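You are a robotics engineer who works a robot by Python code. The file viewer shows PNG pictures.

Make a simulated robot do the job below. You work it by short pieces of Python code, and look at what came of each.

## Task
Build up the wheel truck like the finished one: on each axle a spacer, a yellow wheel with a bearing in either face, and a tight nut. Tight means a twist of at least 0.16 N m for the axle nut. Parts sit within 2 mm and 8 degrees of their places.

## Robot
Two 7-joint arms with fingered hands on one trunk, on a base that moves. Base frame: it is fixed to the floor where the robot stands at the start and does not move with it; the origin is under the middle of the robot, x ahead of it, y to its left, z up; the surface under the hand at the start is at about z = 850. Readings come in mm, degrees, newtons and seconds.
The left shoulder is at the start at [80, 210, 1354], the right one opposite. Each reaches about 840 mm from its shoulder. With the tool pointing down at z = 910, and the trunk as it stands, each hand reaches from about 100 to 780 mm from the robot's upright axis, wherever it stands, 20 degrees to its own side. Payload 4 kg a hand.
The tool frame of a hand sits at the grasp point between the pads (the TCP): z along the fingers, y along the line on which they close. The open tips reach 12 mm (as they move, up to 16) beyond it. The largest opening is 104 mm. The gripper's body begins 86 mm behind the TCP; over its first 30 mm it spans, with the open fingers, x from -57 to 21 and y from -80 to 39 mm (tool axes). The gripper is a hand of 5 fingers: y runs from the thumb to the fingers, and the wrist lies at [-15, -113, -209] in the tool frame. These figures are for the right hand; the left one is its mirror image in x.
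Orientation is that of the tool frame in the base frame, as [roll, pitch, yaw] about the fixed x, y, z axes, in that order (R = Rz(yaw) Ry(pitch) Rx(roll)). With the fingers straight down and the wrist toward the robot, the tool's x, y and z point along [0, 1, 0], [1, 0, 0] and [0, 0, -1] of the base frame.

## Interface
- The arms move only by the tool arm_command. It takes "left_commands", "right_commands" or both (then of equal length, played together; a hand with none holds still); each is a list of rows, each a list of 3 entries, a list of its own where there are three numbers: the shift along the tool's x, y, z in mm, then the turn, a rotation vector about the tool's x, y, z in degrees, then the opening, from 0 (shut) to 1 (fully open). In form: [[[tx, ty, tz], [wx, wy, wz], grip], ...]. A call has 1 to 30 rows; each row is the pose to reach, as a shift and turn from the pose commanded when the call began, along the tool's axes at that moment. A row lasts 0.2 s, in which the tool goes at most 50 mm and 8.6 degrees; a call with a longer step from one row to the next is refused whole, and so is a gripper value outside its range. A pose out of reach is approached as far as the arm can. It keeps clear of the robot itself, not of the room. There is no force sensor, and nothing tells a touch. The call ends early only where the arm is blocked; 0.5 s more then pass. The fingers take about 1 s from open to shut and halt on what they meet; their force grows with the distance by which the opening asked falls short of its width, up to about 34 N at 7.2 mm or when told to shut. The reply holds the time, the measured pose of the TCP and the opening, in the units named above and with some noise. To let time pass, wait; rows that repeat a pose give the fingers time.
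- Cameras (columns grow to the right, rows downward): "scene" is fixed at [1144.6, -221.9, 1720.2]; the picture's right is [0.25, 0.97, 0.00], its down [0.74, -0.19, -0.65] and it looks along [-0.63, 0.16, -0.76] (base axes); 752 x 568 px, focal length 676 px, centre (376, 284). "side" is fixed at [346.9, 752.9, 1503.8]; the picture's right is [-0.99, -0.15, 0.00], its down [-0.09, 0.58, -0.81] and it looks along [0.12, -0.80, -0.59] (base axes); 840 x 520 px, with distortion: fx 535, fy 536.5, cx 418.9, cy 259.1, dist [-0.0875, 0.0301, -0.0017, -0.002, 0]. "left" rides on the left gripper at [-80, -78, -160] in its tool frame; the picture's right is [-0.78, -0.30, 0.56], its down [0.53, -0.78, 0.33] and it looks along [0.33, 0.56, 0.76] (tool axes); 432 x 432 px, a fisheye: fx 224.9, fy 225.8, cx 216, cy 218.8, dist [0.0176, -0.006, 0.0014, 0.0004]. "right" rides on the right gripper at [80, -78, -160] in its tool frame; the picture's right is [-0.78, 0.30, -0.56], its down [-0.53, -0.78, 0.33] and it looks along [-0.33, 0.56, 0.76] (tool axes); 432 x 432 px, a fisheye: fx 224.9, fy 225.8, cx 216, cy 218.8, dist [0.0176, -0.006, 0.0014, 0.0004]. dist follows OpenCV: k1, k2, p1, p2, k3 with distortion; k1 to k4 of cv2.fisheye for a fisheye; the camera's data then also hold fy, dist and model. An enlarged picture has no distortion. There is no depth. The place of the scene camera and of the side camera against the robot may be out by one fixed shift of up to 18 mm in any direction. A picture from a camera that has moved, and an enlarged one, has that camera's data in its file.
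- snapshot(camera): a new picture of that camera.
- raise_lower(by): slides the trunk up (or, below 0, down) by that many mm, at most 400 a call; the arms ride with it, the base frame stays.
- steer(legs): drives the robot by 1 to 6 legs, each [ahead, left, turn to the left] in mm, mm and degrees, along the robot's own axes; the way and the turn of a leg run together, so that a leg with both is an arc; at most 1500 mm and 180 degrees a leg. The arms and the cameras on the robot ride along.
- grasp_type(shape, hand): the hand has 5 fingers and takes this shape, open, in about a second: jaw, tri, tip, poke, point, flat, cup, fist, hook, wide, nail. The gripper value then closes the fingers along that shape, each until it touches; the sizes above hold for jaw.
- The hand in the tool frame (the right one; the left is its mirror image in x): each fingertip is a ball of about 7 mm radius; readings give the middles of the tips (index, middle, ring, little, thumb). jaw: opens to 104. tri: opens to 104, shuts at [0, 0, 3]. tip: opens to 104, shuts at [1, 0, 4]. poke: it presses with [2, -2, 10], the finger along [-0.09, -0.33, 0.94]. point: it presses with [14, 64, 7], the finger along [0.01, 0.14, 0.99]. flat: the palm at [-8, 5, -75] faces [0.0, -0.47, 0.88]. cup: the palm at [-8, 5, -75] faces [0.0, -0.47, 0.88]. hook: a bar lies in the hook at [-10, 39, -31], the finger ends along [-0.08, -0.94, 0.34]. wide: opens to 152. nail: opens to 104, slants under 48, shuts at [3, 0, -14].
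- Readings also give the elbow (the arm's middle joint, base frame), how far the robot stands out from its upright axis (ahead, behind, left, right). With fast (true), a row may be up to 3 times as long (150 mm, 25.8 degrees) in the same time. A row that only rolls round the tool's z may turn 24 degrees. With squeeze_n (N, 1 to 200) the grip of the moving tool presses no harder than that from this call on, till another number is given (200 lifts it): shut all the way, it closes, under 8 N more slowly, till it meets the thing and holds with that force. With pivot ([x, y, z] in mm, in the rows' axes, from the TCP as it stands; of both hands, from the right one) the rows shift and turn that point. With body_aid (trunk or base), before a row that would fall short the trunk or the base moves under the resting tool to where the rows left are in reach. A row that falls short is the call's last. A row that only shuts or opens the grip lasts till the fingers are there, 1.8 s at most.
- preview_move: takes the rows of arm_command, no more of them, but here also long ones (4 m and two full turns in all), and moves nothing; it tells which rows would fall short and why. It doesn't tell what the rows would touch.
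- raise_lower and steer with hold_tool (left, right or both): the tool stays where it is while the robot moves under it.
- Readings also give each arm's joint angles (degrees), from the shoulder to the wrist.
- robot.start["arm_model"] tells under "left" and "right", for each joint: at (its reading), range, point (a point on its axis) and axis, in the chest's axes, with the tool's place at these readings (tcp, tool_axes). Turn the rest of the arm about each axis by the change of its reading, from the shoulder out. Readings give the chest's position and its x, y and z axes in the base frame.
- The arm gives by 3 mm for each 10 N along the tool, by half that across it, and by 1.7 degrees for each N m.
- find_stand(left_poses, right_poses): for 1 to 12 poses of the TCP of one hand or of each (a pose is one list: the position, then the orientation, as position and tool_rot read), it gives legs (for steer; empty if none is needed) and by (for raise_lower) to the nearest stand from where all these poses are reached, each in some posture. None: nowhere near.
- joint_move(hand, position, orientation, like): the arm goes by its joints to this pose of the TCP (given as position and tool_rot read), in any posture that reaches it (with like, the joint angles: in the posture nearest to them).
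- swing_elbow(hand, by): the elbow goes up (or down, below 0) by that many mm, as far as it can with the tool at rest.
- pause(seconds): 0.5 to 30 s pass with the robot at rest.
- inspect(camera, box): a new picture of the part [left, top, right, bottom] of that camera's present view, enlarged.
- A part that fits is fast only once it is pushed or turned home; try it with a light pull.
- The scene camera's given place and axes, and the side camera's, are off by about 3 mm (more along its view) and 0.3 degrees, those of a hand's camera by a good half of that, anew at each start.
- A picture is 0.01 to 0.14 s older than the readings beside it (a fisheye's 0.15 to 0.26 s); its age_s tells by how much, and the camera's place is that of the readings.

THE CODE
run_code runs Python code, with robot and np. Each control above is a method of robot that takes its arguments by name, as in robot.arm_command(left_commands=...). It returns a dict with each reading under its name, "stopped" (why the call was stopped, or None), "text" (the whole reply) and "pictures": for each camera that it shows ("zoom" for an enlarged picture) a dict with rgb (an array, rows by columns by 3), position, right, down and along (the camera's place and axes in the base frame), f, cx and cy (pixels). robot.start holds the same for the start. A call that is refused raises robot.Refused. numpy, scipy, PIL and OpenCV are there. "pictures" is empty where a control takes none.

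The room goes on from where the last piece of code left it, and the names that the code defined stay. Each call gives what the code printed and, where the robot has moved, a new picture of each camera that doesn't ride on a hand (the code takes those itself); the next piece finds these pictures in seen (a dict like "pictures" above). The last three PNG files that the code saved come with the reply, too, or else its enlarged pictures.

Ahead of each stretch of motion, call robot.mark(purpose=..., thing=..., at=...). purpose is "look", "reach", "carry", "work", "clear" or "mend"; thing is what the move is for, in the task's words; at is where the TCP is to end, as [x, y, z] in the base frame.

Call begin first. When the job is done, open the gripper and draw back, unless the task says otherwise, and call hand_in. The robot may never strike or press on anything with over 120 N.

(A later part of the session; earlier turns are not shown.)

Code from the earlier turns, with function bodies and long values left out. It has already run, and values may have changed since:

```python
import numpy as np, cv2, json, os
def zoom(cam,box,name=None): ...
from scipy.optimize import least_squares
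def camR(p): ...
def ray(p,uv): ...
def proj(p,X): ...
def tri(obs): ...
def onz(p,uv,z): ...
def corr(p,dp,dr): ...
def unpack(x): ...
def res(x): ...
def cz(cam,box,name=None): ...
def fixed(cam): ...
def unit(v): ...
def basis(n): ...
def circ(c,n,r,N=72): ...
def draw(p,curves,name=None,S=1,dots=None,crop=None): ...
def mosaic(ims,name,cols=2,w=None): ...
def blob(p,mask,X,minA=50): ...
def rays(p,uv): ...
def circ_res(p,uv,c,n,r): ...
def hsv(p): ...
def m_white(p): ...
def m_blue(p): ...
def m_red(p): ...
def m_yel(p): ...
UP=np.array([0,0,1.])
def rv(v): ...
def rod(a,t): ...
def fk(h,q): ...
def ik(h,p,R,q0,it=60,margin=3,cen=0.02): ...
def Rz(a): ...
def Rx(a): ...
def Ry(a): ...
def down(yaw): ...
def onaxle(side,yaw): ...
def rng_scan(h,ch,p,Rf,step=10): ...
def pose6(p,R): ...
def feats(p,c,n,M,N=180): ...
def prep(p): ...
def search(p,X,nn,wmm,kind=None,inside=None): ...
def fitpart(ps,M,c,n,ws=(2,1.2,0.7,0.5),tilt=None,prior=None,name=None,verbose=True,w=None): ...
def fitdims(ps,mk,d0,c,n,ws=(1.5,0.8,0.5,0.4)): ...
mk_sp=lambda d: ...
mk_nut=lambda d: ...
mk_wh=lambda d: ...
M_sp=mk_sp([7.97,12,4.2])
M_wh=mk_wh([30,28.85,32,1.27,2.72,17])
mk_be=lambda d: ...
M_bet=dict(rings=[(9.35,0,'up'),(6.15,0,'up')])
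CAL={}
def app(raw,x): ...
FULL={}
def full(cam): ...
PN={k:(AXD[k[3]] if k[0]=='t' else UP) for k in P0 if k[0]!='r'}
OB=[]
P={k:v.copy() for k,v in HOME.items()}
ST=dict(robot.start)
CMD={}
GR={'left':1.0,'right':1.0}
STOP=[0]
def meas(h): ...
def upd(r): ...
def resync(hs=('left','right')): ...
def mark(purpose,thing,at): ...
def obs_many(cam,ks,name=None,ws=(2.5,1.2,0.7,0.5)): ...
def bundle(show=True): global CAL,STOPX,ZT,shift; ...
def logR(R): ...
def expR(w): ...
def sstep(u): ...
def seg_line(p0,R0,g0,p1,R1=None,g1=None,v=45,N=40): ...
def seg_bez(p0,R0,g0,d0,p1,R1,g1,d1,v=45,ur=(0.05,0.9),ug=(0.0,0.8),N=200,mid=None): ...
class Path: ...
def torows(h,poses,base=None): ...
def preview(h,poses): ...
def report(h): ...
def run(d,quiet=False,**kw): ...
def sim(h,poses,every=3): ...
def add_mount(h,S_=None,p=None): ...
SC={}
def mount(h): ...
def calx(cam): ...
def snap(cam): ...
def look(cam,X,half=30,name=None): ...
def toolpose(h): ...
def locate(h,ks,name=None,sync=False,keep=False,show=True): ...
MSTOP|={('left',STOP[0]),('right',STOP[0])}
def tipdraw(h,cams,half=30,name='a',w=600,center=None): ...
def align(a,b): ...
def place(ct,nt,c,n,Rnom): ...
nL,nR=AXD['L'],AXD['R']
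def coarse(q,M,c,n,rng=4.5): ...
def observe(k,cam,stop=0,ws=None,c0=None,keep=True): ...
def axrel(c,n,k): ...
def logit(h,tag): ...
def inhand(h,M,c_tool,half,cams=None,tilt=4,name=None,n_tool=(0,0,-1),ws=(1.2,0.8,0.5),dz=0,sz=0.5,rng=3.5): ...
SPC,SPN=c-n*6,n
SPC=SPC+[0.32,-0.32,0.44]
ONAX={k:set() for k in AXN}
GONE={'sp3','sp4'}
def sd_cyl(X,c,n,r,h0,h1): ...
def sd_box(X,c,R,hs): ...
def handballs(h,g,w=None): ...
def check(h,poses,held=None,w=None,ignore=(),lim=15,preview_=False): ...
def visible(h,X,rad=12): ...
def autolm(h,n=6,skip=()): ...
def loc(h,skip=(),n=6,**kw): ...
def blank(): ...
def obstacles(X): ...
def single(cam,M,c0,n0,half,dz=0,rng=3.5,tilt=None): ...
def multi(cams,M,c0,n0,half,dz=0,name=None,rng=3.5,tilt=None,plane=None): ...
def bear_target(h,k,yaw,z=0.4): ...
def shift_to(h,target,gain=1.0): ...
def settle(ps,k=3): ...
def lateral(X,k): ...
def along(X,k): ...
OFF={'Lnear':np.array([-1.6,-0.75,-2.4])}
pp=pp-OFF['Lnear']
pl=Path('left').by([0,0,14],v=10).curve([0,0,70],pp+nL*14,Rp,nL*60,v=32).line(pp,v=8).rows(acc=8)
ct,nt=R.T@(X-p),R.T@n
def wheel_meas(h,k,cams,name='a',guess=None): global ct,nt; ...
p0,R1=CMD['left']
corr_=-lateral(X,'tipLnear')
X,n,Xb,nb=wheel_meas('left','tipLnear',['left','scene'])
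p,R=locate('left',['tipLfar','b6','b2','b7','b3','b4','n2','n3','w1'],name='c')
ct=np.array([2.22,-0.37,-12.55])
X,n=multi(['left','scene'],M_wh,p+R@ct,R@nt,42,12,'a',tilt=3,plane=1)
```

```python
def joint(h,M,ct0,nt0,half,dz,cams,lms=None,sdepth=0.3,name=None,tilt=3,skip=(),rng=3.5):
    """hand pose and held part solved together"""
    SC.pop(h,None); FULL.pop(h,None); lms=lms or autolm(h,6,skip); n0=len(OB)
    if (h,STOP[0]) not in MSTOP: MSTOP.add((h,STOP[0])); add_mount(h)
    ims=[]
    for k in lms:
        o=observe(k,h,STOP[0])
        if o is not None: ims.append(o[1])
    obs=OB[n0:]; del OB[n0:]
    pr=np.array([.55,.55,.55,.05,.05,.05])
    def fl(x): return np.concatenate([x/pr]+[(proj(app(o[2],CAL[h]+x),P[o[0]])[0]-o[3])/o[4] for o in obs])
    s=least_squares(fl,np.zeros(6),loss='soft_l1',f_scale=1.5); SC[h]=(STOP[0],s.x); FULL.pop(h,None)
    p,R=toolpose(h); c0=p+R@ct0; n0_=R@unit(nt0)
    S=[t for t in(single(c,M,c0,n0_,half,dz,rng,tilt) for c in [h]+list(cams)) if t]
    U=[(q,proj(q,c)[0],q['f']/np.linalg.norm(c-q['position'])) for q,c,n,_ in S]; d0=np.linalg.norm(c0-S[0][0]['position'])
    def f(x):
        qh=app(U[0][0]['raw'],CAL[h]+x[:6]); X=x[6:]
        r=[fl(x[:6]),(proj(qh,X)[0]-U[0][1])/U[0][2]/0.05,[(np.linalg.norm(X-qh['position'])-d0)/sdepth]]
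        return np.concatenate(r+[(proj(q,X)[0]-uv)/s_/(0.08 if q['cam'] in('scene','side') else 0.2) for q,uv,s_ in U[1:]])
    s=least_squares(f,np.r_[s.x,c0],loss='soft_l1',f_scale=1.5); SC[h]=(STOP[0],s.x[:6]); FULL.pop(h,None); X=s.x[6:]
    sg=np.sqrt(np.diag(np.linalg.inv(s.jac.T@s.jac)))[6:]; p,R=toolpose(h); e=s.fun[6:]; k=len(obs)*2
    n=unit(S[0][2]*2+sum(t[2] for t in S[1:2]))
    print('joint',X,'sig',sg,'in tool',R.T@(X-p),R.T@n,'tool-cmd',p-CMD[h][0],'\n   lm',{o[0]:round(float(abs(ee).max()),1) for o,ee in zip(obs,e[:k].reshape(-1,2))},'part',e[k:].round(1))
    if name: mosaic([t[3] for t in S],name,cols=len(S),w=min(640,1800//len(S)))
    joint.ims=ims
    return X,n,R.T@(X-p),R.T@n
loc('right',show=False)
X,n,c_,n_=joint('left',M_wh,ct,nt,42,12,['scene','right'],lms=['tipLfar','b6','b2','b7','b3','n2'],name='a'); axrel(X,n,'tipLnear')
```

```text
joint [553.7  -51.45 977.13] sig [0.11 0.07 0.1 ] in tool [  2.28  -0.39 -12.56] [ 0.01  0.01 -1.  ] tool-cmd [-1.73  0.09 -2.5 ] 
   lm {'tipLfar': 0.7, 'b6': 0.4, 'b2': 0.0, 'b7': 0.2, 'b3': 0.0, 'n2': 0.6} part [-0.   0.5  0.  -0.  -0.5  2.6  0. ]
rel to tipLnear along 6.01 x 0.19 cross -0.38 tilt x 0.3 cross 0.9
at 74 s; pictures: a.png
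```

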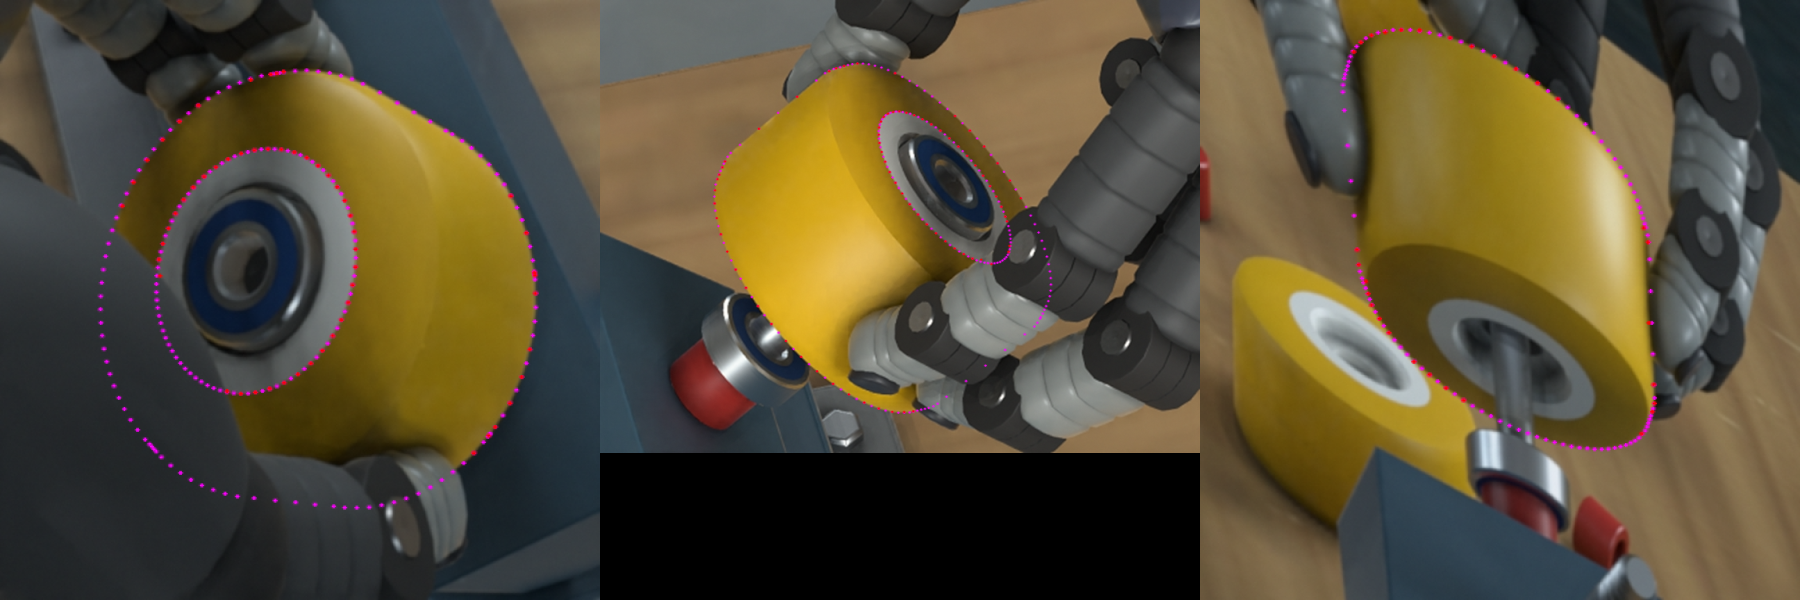

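```python
e2L=np.cross(nL,[1,0,0]); p0,R1=CMD['left']
run({'left':settle(Path('left').line(p0-nL*9+e2L*0.15+[-0.1,0,0],v=2.2).rows(acc=3),2)}); logit('left','wheel thru')
X,n,c_,n_=joint('left',M_wh,ct,nt,42,12,['scene'],lms=['tipLfar','b6','b2','b7','b3','n2']); axrel(X,n,'tipLnear')
Xb,nb=multi(['left','scene'],M_bet,X+n*2.1,n,20,0,'a',tilt=4,plane=2); axrel(Xb,nb,'tipLnear'); print('proud',(Xb-X)@n)
```

```text
NOTE ["left joints allow a turn about the tool's z of: [200.0, -80.0]"]
left t 75.0 pos [553.8 -67.3 964.2] err [-1.94  1.06 -1.8 ] tool [ 2.02 -1.95  0.5 ] rot [ 0.07 -0.33  0.14] open 48.7 elbow [156.8, 95.3, 989.8] chest z 1285.2
   q [5.6, -5.5, -6.9, 113.6, 37.4, -65.8, 14.5] tips [[-8.6, 31.6, 4.2], [9.6, 33.3, 3.1], [0.2, -34.6, 2.7]]
wheel thru chest [131.3, -111.8, 1285.2] [0.0017, -0.0011, 1.0]
joint [553.68 -57.98 970.47] sig [0.1  0.07 0.13] in tool [  2.34  -0.35 -12.59] [ 0.01  0.01 -1.  ] tool-cmd [-1.69 -0.25 -2.67] 
   lm {'tipLfar': 0.2, 'b6': 0.4, 'b2': 0.2, 'b7': 0.4, 'b3': 0.1, 'n2': 0.9} part [0.1 0.  0.1 0.2 0. ]
rel to tipLnear along -3.31 x 0.17 cross -0.29 tilt x 0.2 cross 0.9
multi [553.71 -56.18 971.63] miss {'left': 0.01, 'scene': 0.01} n [[0.006, 0.721, 0.693], [0.006, 0.718, 0.696]]
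rel to tipLnear along -1.22 x 0.20 cross 0.17 tilt x 0.3 cross 1.1
proud 2.099541833385612
at 75 s; pictures: scene, side, a.png
```

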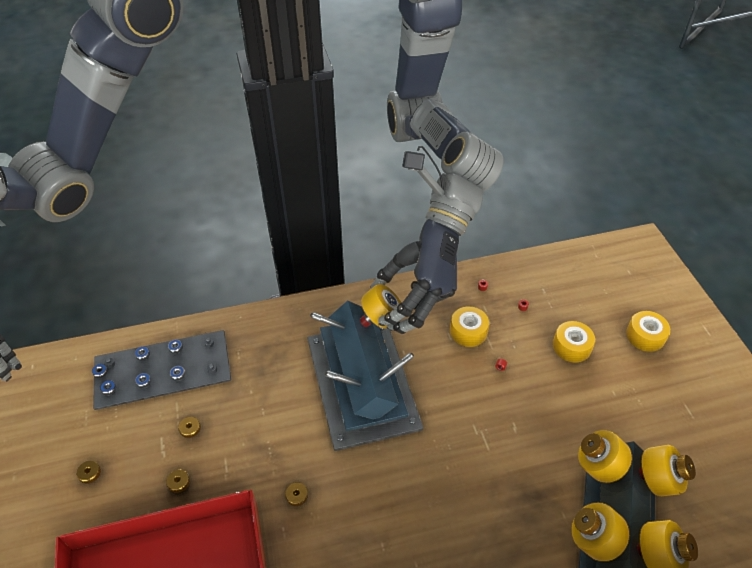

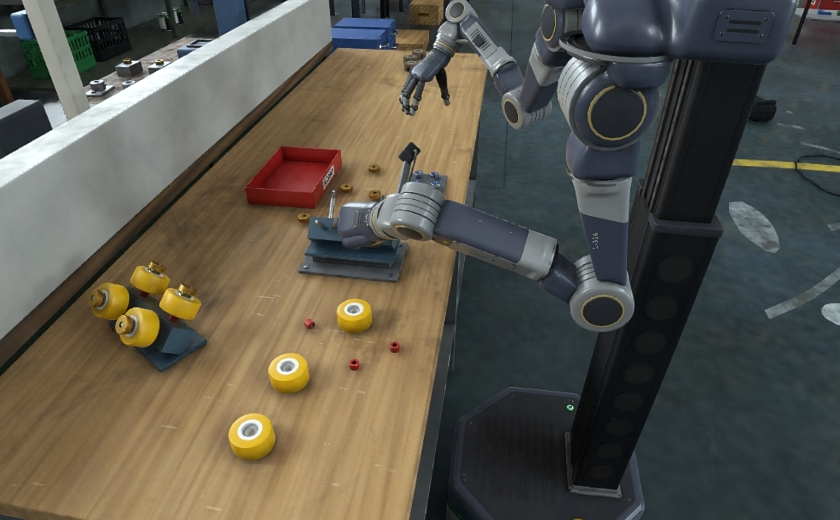

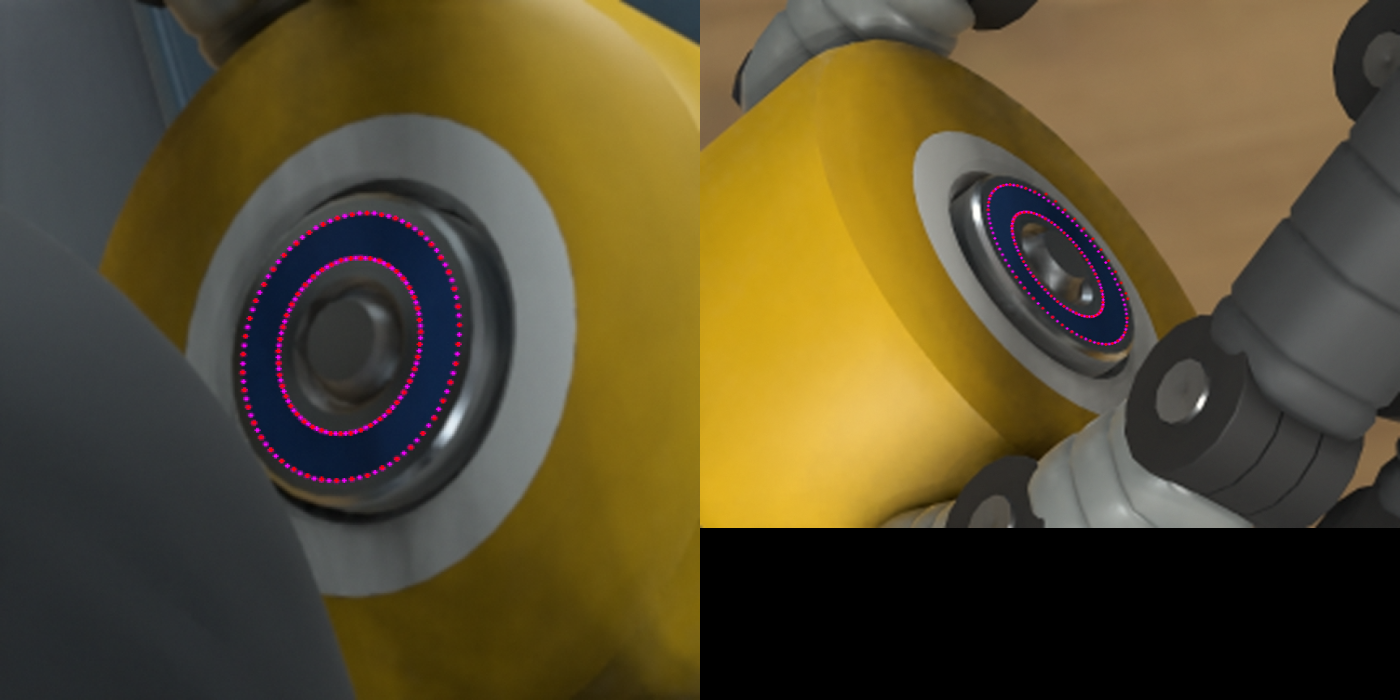

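```python
def reorient(h,X,n,n_des):
    p,R=toolpose(h); D=align(n,n_des); p0,R0=CMD[h]; return p0+(D@(p-X)-(p-X)),D@R0
p1,R1=reorient('left',X,n,nL)
run({'left':settle(Path('left').line(p1-nL*4+e2L*0.3,R1,v=3).by(-nL*8.8,v=3).rows(acc=3),2)}); logit('left','wheel home')
X,n,c_,n_=joint('left',M_wh,ct,nt,42,12,['scene'],lms=['tipLfar','b6','b2','b7','b3','n2']); axrel(X,n,'tipLnear')
Xb,nb=multi(['left','scene'],M_bet,X+n*2.1,n,20,0,'a',tilt=4,plane=2); axrel(Xb,nb,'tipLnear'); print('proud',(Xb-X)@n)
```

```text
NOTE ["left joints allow a turn about the tool's z of: [200.0, -80.0]"]
left t 76.5 pos [555.4 -75.9 956.5] err [-0.4   1.19 -0.08] tool [ 0.9  -0.4  -0.78] rot [ 0.24 -0.2   0.07] open 49.1 elbow [157.6, 98.6, 991.2] chest z 1285.3
   q [4.4, -5.7, -8.3, 112.5, 35.0, -63.5, 15.6] tips [[-8.6, 31.6, 4.2], [8.4, 32.9, 3.2], [0.2, -34.6, 2.7]]
wheel home chest [130.0, -111.1, 1285.3] [0.0014, -0.0006, 1.0]
joint [554.16 -66.34 962.29] sig [0.1  0.07 0.13] in tool [  2.38  -0.39 -12.56] [ 0.    0.01 -1.  ] tool-cmd [-1.21  0.24 -1.54] 
   lm {'tipLfar': 0.2, 'b6': 0.6, 'b2': 0.0, 'b7': 0.2, 'b3': 0.2, 'n2': 0.7} part [ 0.  -0.   0.2  0.1 -0. ]
rel to tipLnear along -15.01 x 0.65 cross -0.41 tilt x 0.1 cross -0.2
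multi [553.82 -64.59 963.53] miss {'left': 0.01, 'scene': 0.01} n [[0.003, 0.708, 0.706], [0.001, 0.705, 0.709]]
rel to tipLnear along -12.90 x 0.31 cross -0.05 tilt x 0.2 cross 0.1
proud 2.1093309760786956
at 77 s; pictures: scene, side, a.png
```

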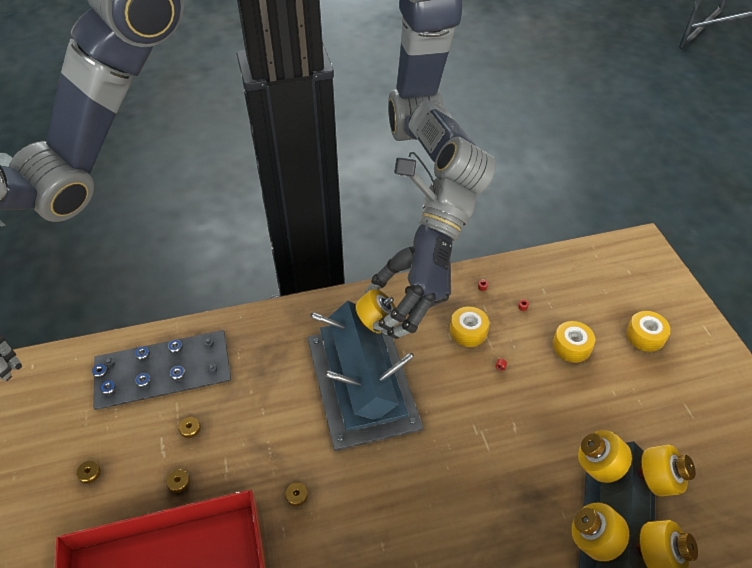

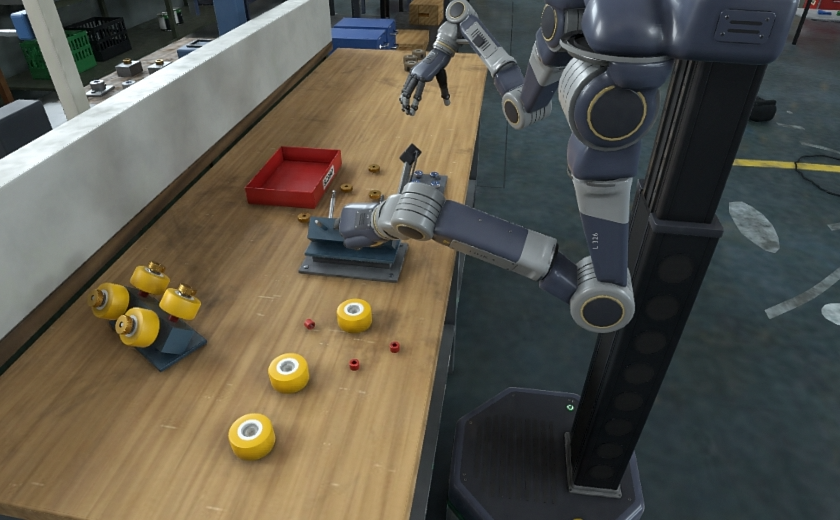

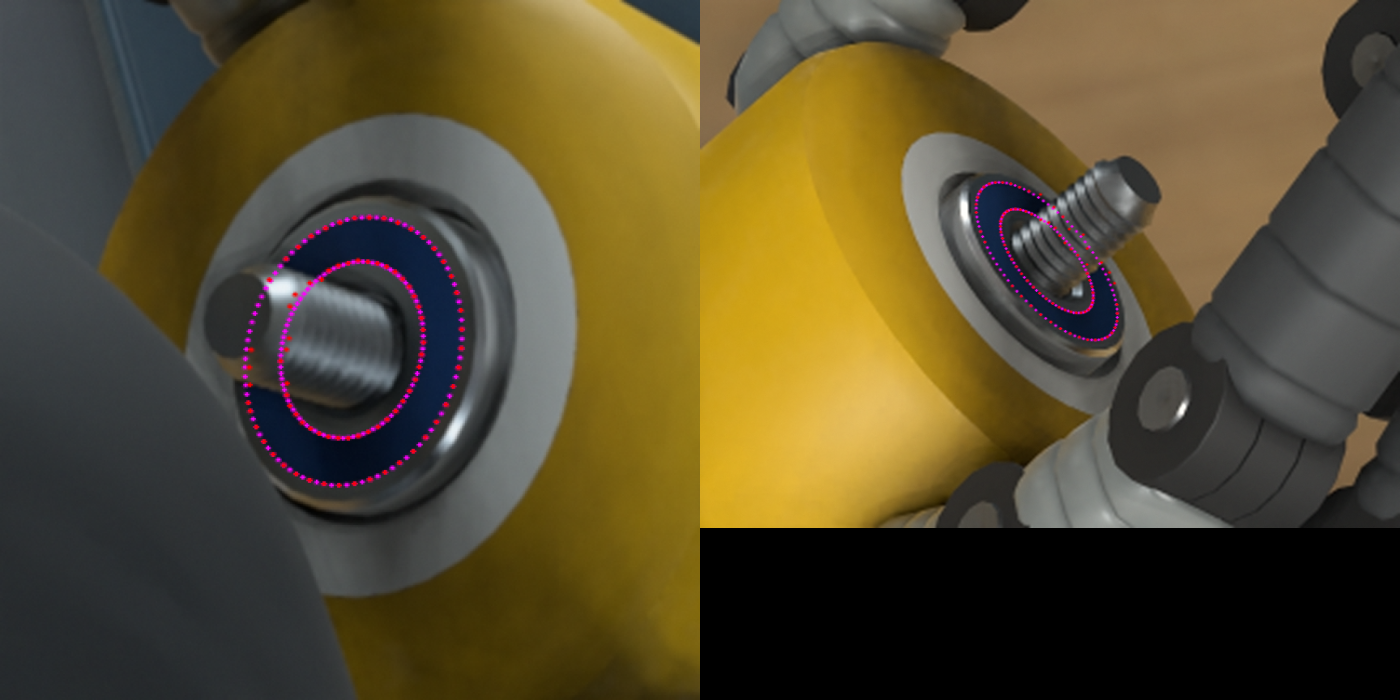

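```python
p0,R1=CMD['left']
mark('clear','yellow wheel',p0+nL*50)
run({'left':[(p0+nL*1,R1,0.72)]},quiet=True)
ONAX['tipLnear']|={'wh','b_out'}
ps=[look(c,SPC,20) for c in('scene','side')]; 
Rg=down(52); pa=np.r_[SPC[:2],ZT+62]
pl=Path('left').by(nL*34,g=0.76,v=22).curve(nL*45,pa,Rg,[0,0,50],g=0.9).rows()
check('left',pl,lim=12)
mark('mend','spacer',np.r_[SPC[:2],ZT+5])
run({'left':pl},quiet=True)
r=upd(robot.grasp_type(shape='nail',hand='left')); GR['left']=1.0; report('left'); print(ST['left_fingertips'])
p,R=loc('left')
c,n=fitpart([look(c,P['tipLnear']-nL*28,42) for c in('scene','side')],M_wh,P['tipLnear']-nL*15,nL,name='b',tilt=3); axrel(c,n,'tipLnear')
tipdraw('left',['left','scene','side'],75,w=640)
```

```text
NOTE ["left joints allow a turn about the tool's z of: [200.0, -80.0]"]
left 14 rows; ik err 0.0 joint use 0.85 end q [ -8.  19.  -6.  92. -32. -94.  59.] elbow [287.  88. 994.] | near (mm,row,ball): {'tipLnear_wheel': (3.5, 0, 0)}
NOTE ["left joints allow a turn about the tool's z of: [250.0, -140.0]"]
left t 82.1 pos [629.   95.9 910.1] err [-1.94 -0.59 -1.89] tool [ 1.17 -1.66  1.89] rot [ 0.2 -0.2  0.2] open 102.3 elbow [283.2, 98.5, 996.5] chest z 1284.4
   q [-3.0, 18.5, -13.5, 93.2, -29.5, -94.9, 61.2] tips [[0.7, 56.6, 3.0], [9.4, -3.7, -44.6], [0.4, -58.5, 2.4]]
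[[0.7, 56.6, 3.0], [9.4, -3.7, -44.6], [25.3, -6.6, -56.2], [36.2, -8.1, -62.1], [0.4, -58.5, 2.4]]
locate left [628.26  94.87 909.6 ] vs cmd [-2.69 -1.62 -2.38] [ 0.25 -0.13  0.23] vs reading [-0.74 -1.03 -0.5 ] res {'sp1': 0.1}
fit [553.68 -65.6  961.32] [-0.001, 0.709, 0.705] n [202, 119] med 0.035 sig [0.05 0.03 0.05 0.15 0.14]
rel to tipLnear along -15.18 x 0.17 cross 0.80 tilt x -0.0 cross 0.2
at 82 s; pictures: scene, side, b.png, a.png
```

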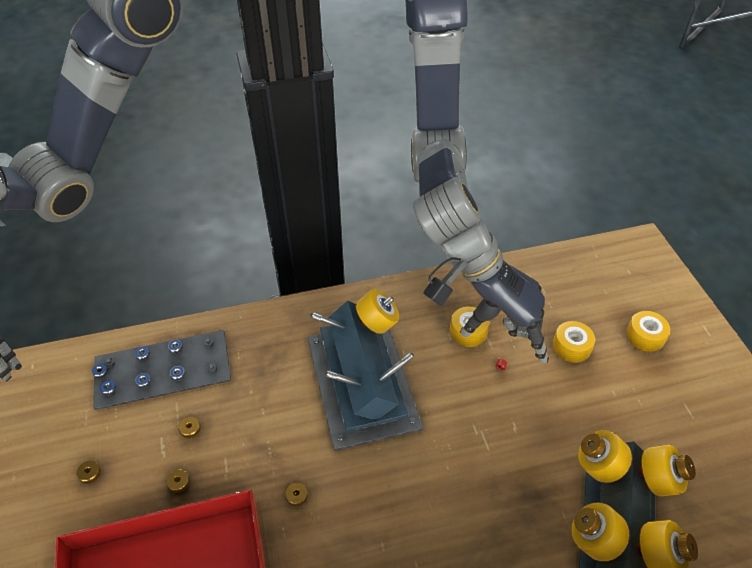

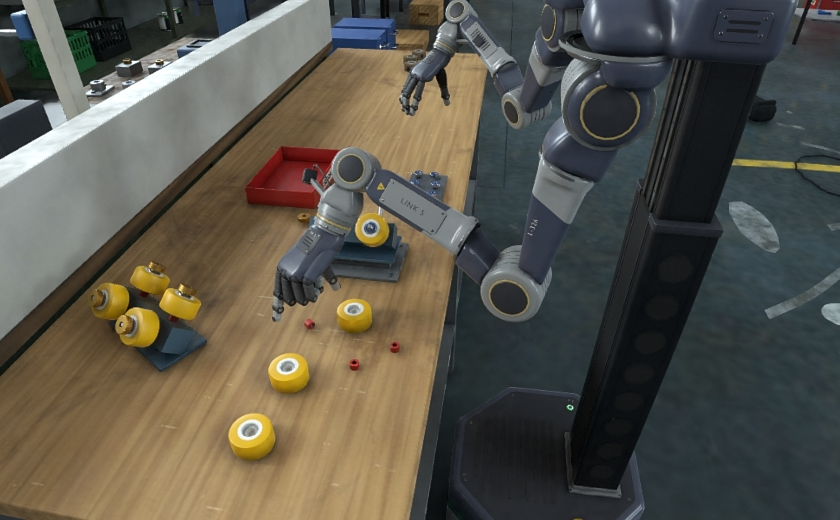

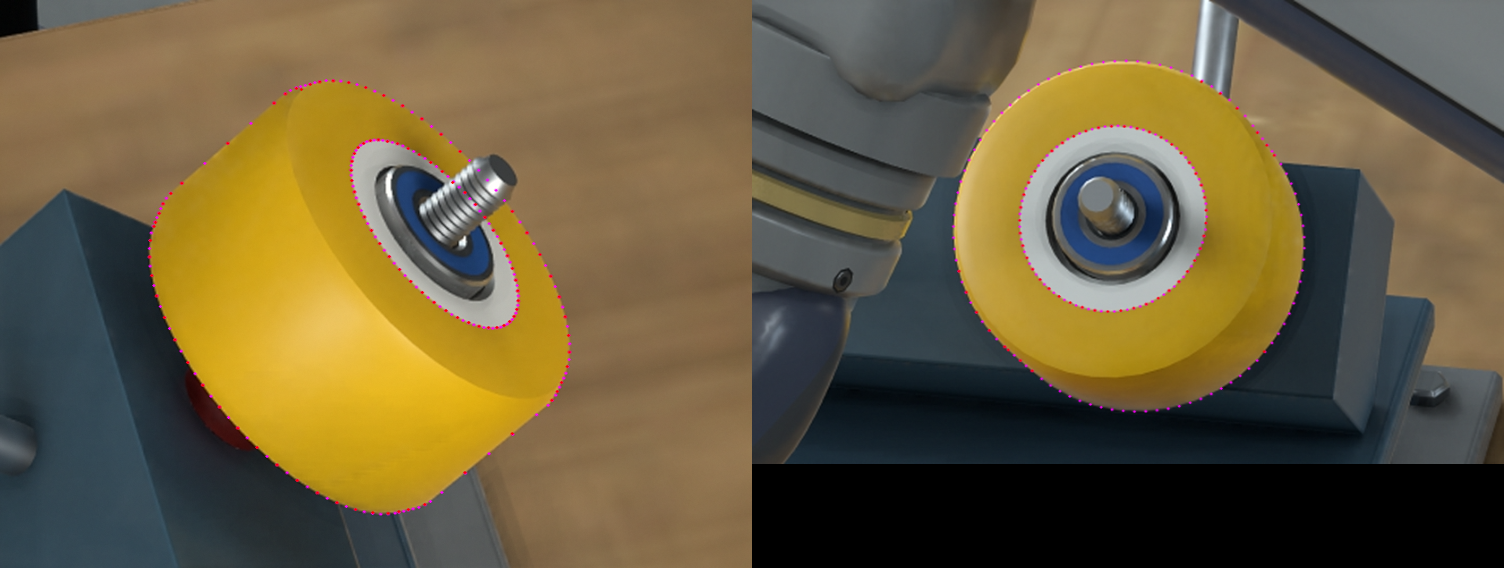

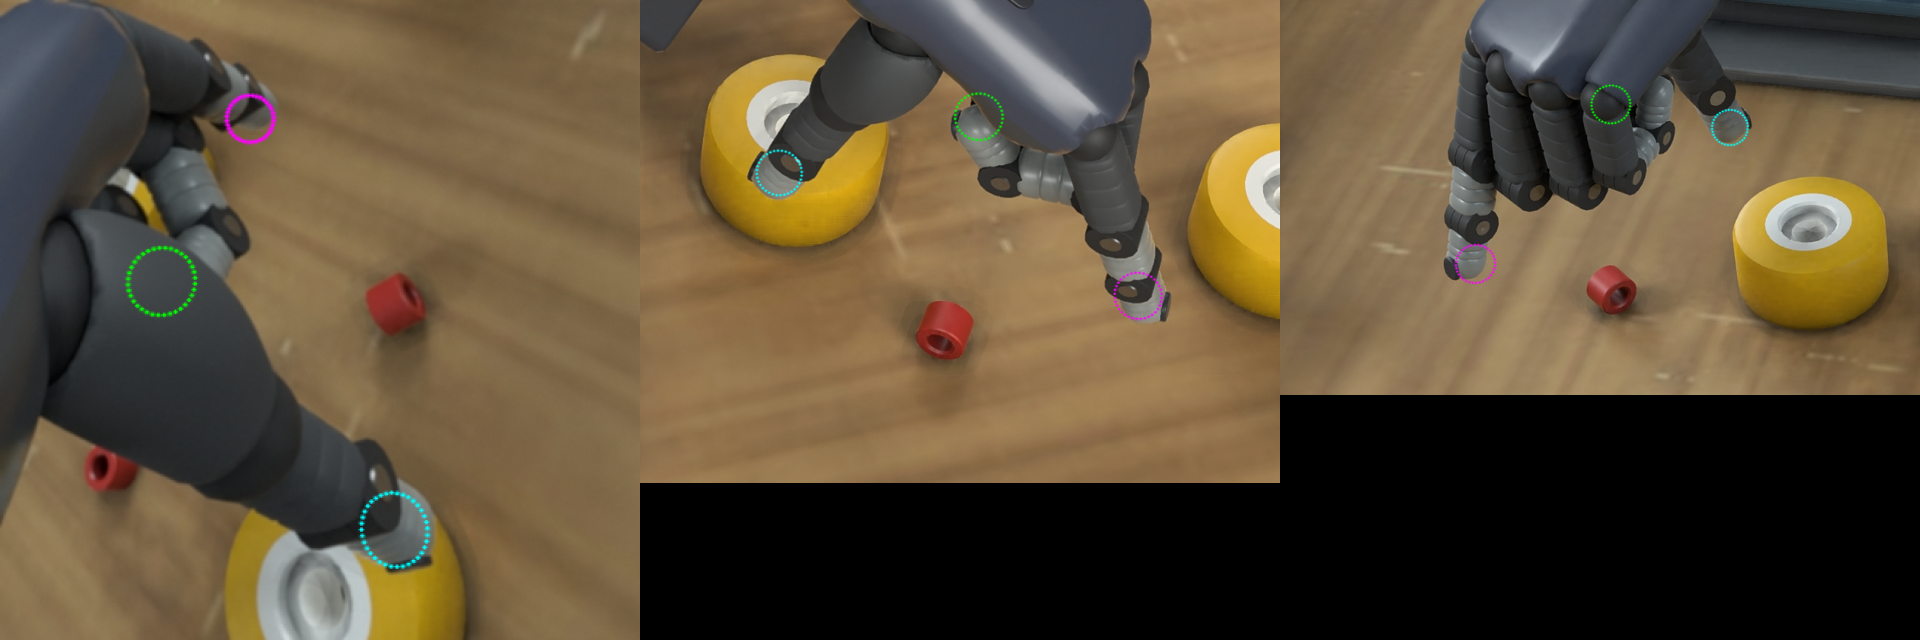

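```python
OFF['w']=np.array([-2.0,-1.4,-2.3])
p1=np.r_[SPC[:2],ZT+21]-Rg@[-2,0,0]-OFF['w']
pl=Path('left').line(CMD['left'][0]-[0,0,8],g=0.5,v=4).line(p1,g=0.25,v=10).rows()
run({'left':settle(pl)}); print(ST['left_fingertips'])
p,R=locate('left',['w1','w3','sp1','sp2'],name='b')
print('spacer in tool',R.T@(SPC-p))
tipdraw('left',['left','scene','side'],38,w=640,center=SPC+UP*12)
```

```text
NOTE ["left joints allow a turn about the tool's z of: [240.0, -130.0]"]
left t 84.4 pos [630.9  99.7 871.5] err [-0.47  0.58 -1.79] tool [0.73 0.17 1.78] rot [ 0.2 -0.2  0.2] open 24.8 elbow [273.8, 101.0, 989.1] chest z 1284.4
   q [-2.5, 15.8, -13.2, 88.4, -29.9, -88.0, 64.2] tips [[-3.5, 17.6, -14.1], [9.5, -4.2, -47.9], [-2.1, -19.9, -15.8]]
[[-3.5, 17.6, -14.1], [9.5, -4.2, -47.9], [25.3, -6.6, -56.2], [36.2, -8.1, -62.1], [-2.1, -19.9, -15.8]]
locate left [631.59  97.42 874.52] vs cmd [ 0.22 -1.7   1.23] [-0.51 -0.64  0.13] vs reading [ 0.69 -2.28  3.02] res {'w1': 0.9, 'w3': 32.0, 'sp1': 2.5, 'sp2': 18.1}
spacer in tool [ 0.11 -1.28 16.49]
at 84 s; pictures: scene, side, b.png, a.png
```

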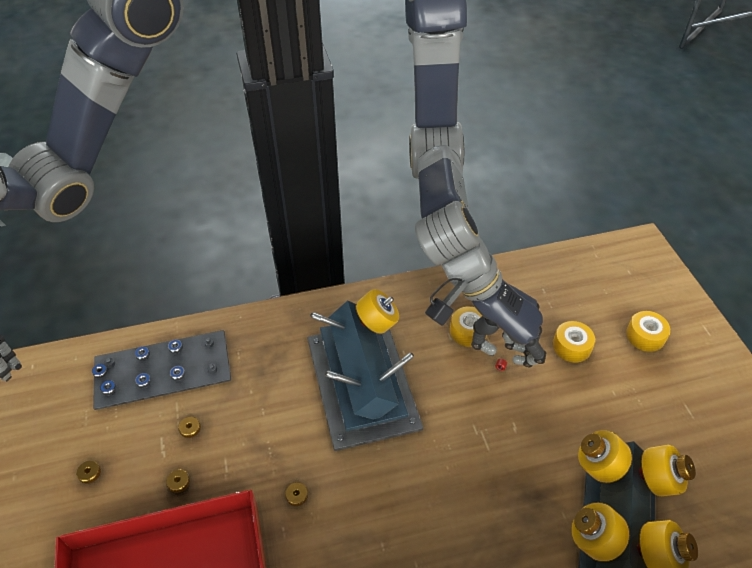

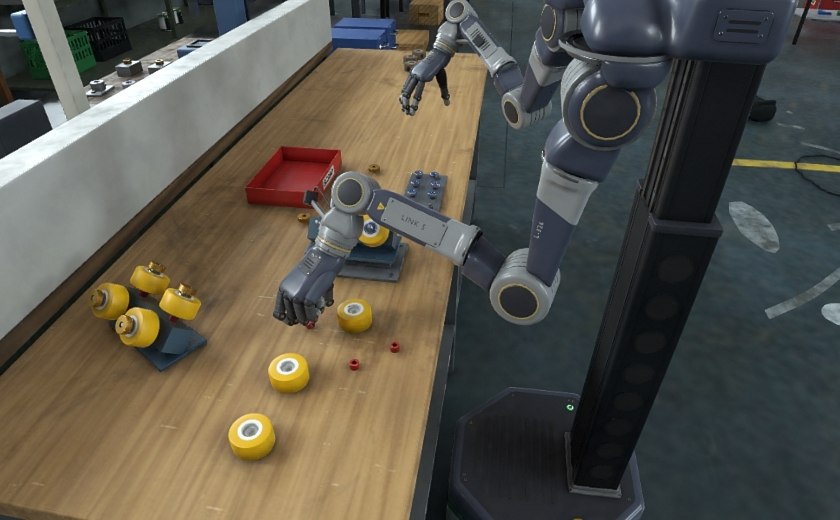

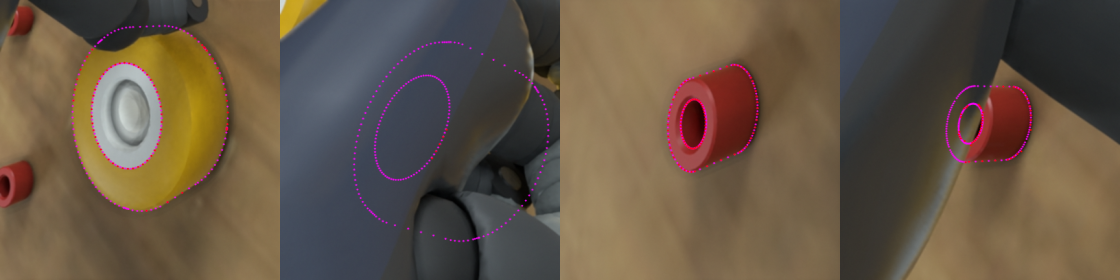

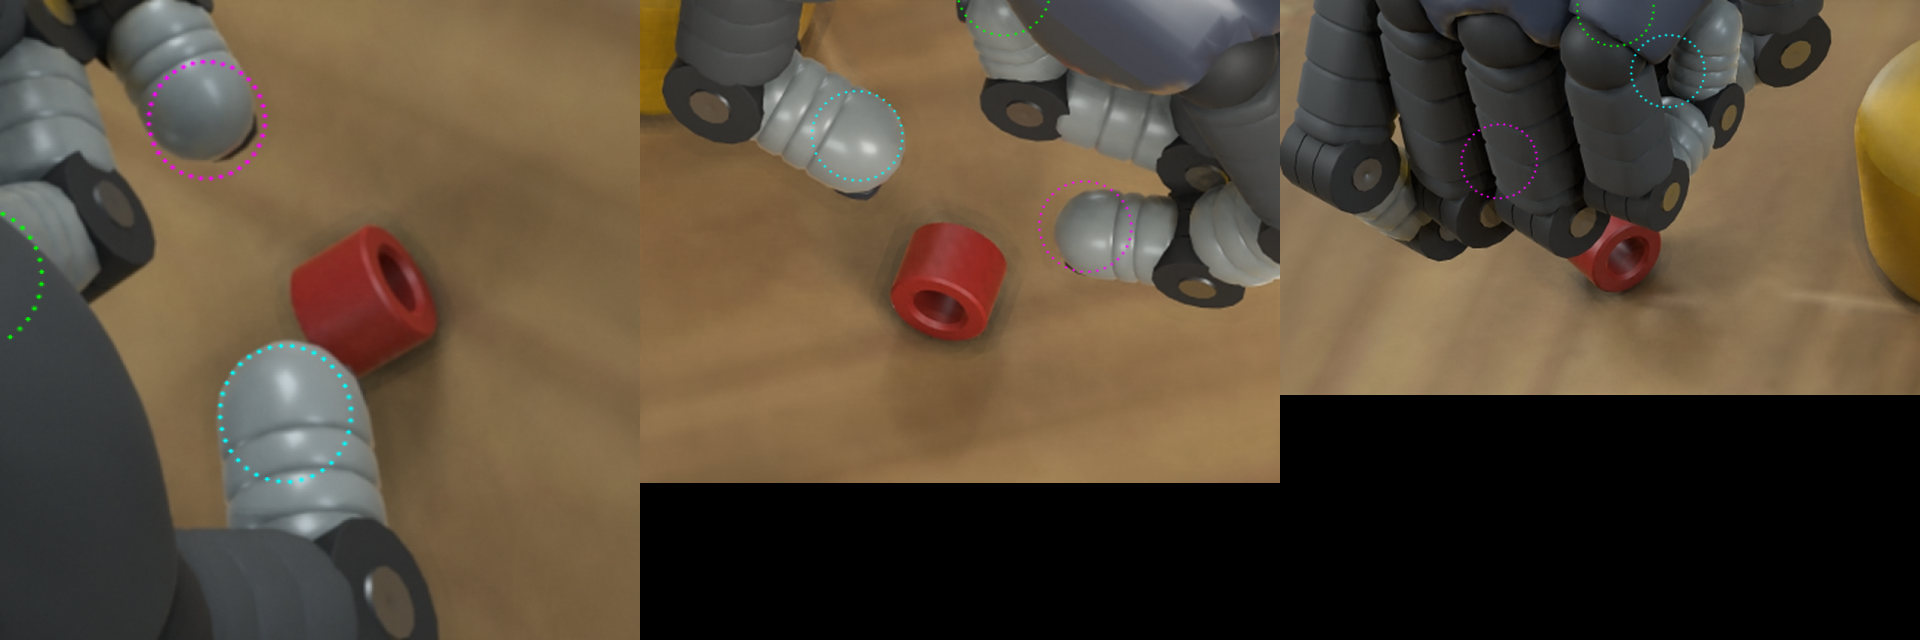

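```python
P['sx']=SPC+SPN*6; PN['sx']=SPN; GONE.add('sx')
p,R=locate('left',['w1','sp1','sx'],name='b'); print('spacer in tool',R.T@(SPC-p))
tgt=np.r_[SPC[:2],ZT-5.8]-R@[-2.8,-0.4,0]; tgt[2]=ZT-5.8
p1=shift_to('left',tgt); R1=CMD['left'][1]
pl=Path('left').curve([0,0,-4],p1,R1,[0,0,14],v=7).rows(acc=4)
run({'left':settle(pl)})
p,R=locate('left',['w1','sp1','sx']); print('spacer in tool',R.T@(SPC-p))
tipdraw('left',['left','scene','side'],26,w=640,center=SPC+UP*2)
```

```text
locate left [629.79  98.91 870.38] vs cmd [-1.58 -0.21 -2.9 ] [ 0.2  -0.16  0.21] vs reading [-1.11 -0.79 -1.12] res {'w1': 1.2, 'sp1': 0.5, 'sx': 1.0}
spacer in tool [-2.37 -1.15 12.38]
NOTE ["left joints allow a turn about the tool's z of: [230.0, -120.0]"]
left t 86.0 pos [631.1 100.9 844.1] err [ 0.53  2.16 -2.99] tool [0.93 2.03 2.98] rot [ 0.2 -0.2  0.2] open 24.9 elbow [263.8, 102.5, 988.6] chest z 1284.4
   q [-2.5, 14.3, -13.2, 84.8, -30.4, -83.7, 66.7] tips [[-1.5, 20.1, -12.7], [8.8, -4.4, -46.8], [-2.4, -20.8, -15.5]]
locate left [629.37  99.06 843.74] vs cmd [-1.2   0.32 -3.35] [ 0.23 -0.2   0.21] vs reading [-1.73 -1.84 -0.36] res {'w1': 0.8, 'sp1': 0.2, 'sx': 0.5}
spacer in tool [ -2.88  -1.11 -14.27]
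at 86 s; pictures: scene, side, b.png, a.png
```

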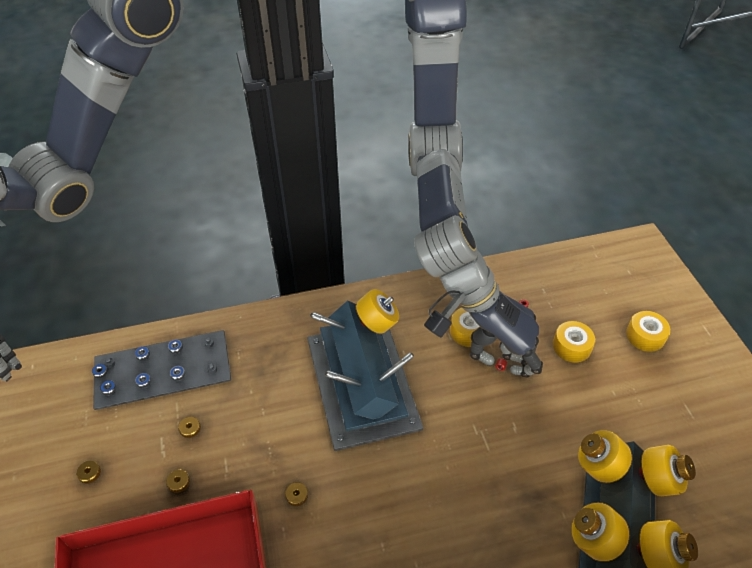

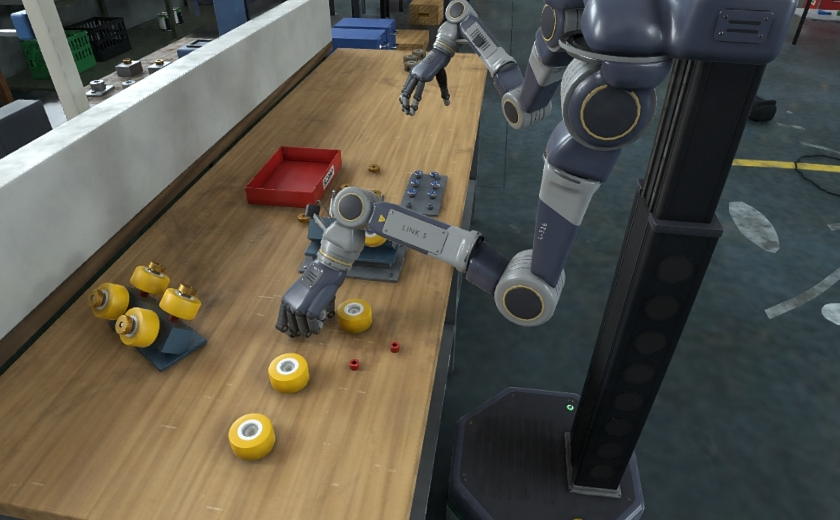

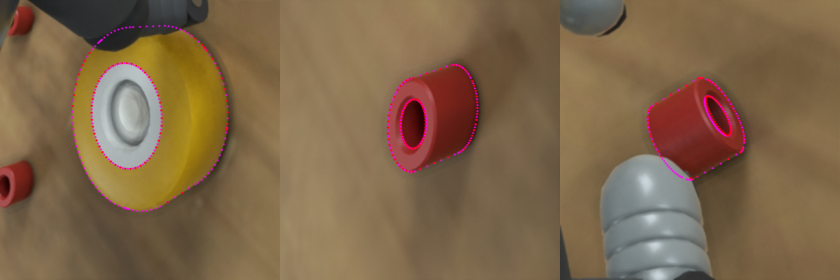

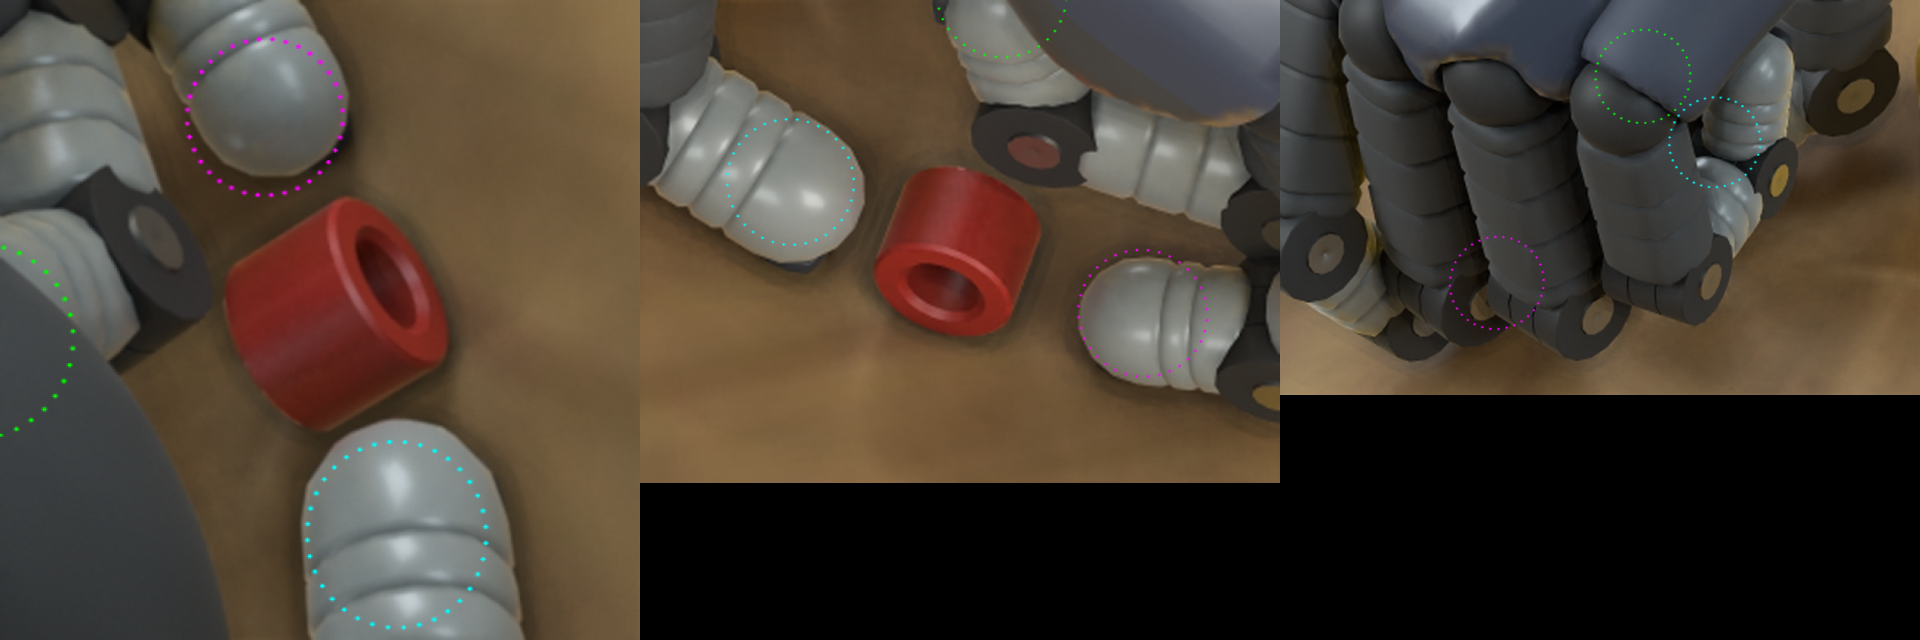

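```python
p0,R1=CMD['left']; p1=p0-[0,0,0.6]
run({'left':[(p1,R1,0.25),(p1,R1,0.0),(p1,R1,0.0)]},squeeze_n=5)
p,R=locate('left',['w1','sp1']); 
M_spo=dict(M_sp,rings=[(4.2,-0.8,'up')])
X,n=multi(['left','scene'],M_spo,P['sx'],SPN,20,6,'a',tilt=8,plane=3)
ct,nt=R.T@(X-p),R.T@n; print('middle in tool',ct-nt*6,nt)
```

```text
NOTE ["left joints allow a turn about the tool's z of: [230.0, -120.0]"]
left t 87.5 pos [631.4  99.6 844.2] err [ 0.83  0.86 -2.29] tool [-0.11  1.19  2.28] rot [ 0.2 -0.2  0.2] open 12.0 elbow [263.8, 102.5, 988.6] chest z 1284.4
   q [-2.6, 14.4, -13.2, 84.8, -30.4, -83.7, 66.8] tips [[-3.3, 12.4, -14.0], [9.0, -3.9, -50.7], [-2.4, -15.2, -15.0]]
locate left [629.45  98.27 843.49] vs cmd [-1.12 -0.47 -3.  ] [ 0.24 -0.18  0.24] vs reading [-1.95 -1.33 -0.71] res {'w1': 0.7, 'sp1': 0.5}
multi [635.75  92.32 858.8 ] miss {'left': 0.07, 'scene': 0.07} n [[0.767, -0.641, 0.004], [0.769, -0.64, -0.01]]
middle in tool [ -2.69  -0.67 -15.28] [-1.   -0.03 -0.  ]
at 87 s; pictures: scene, side, a.png
```

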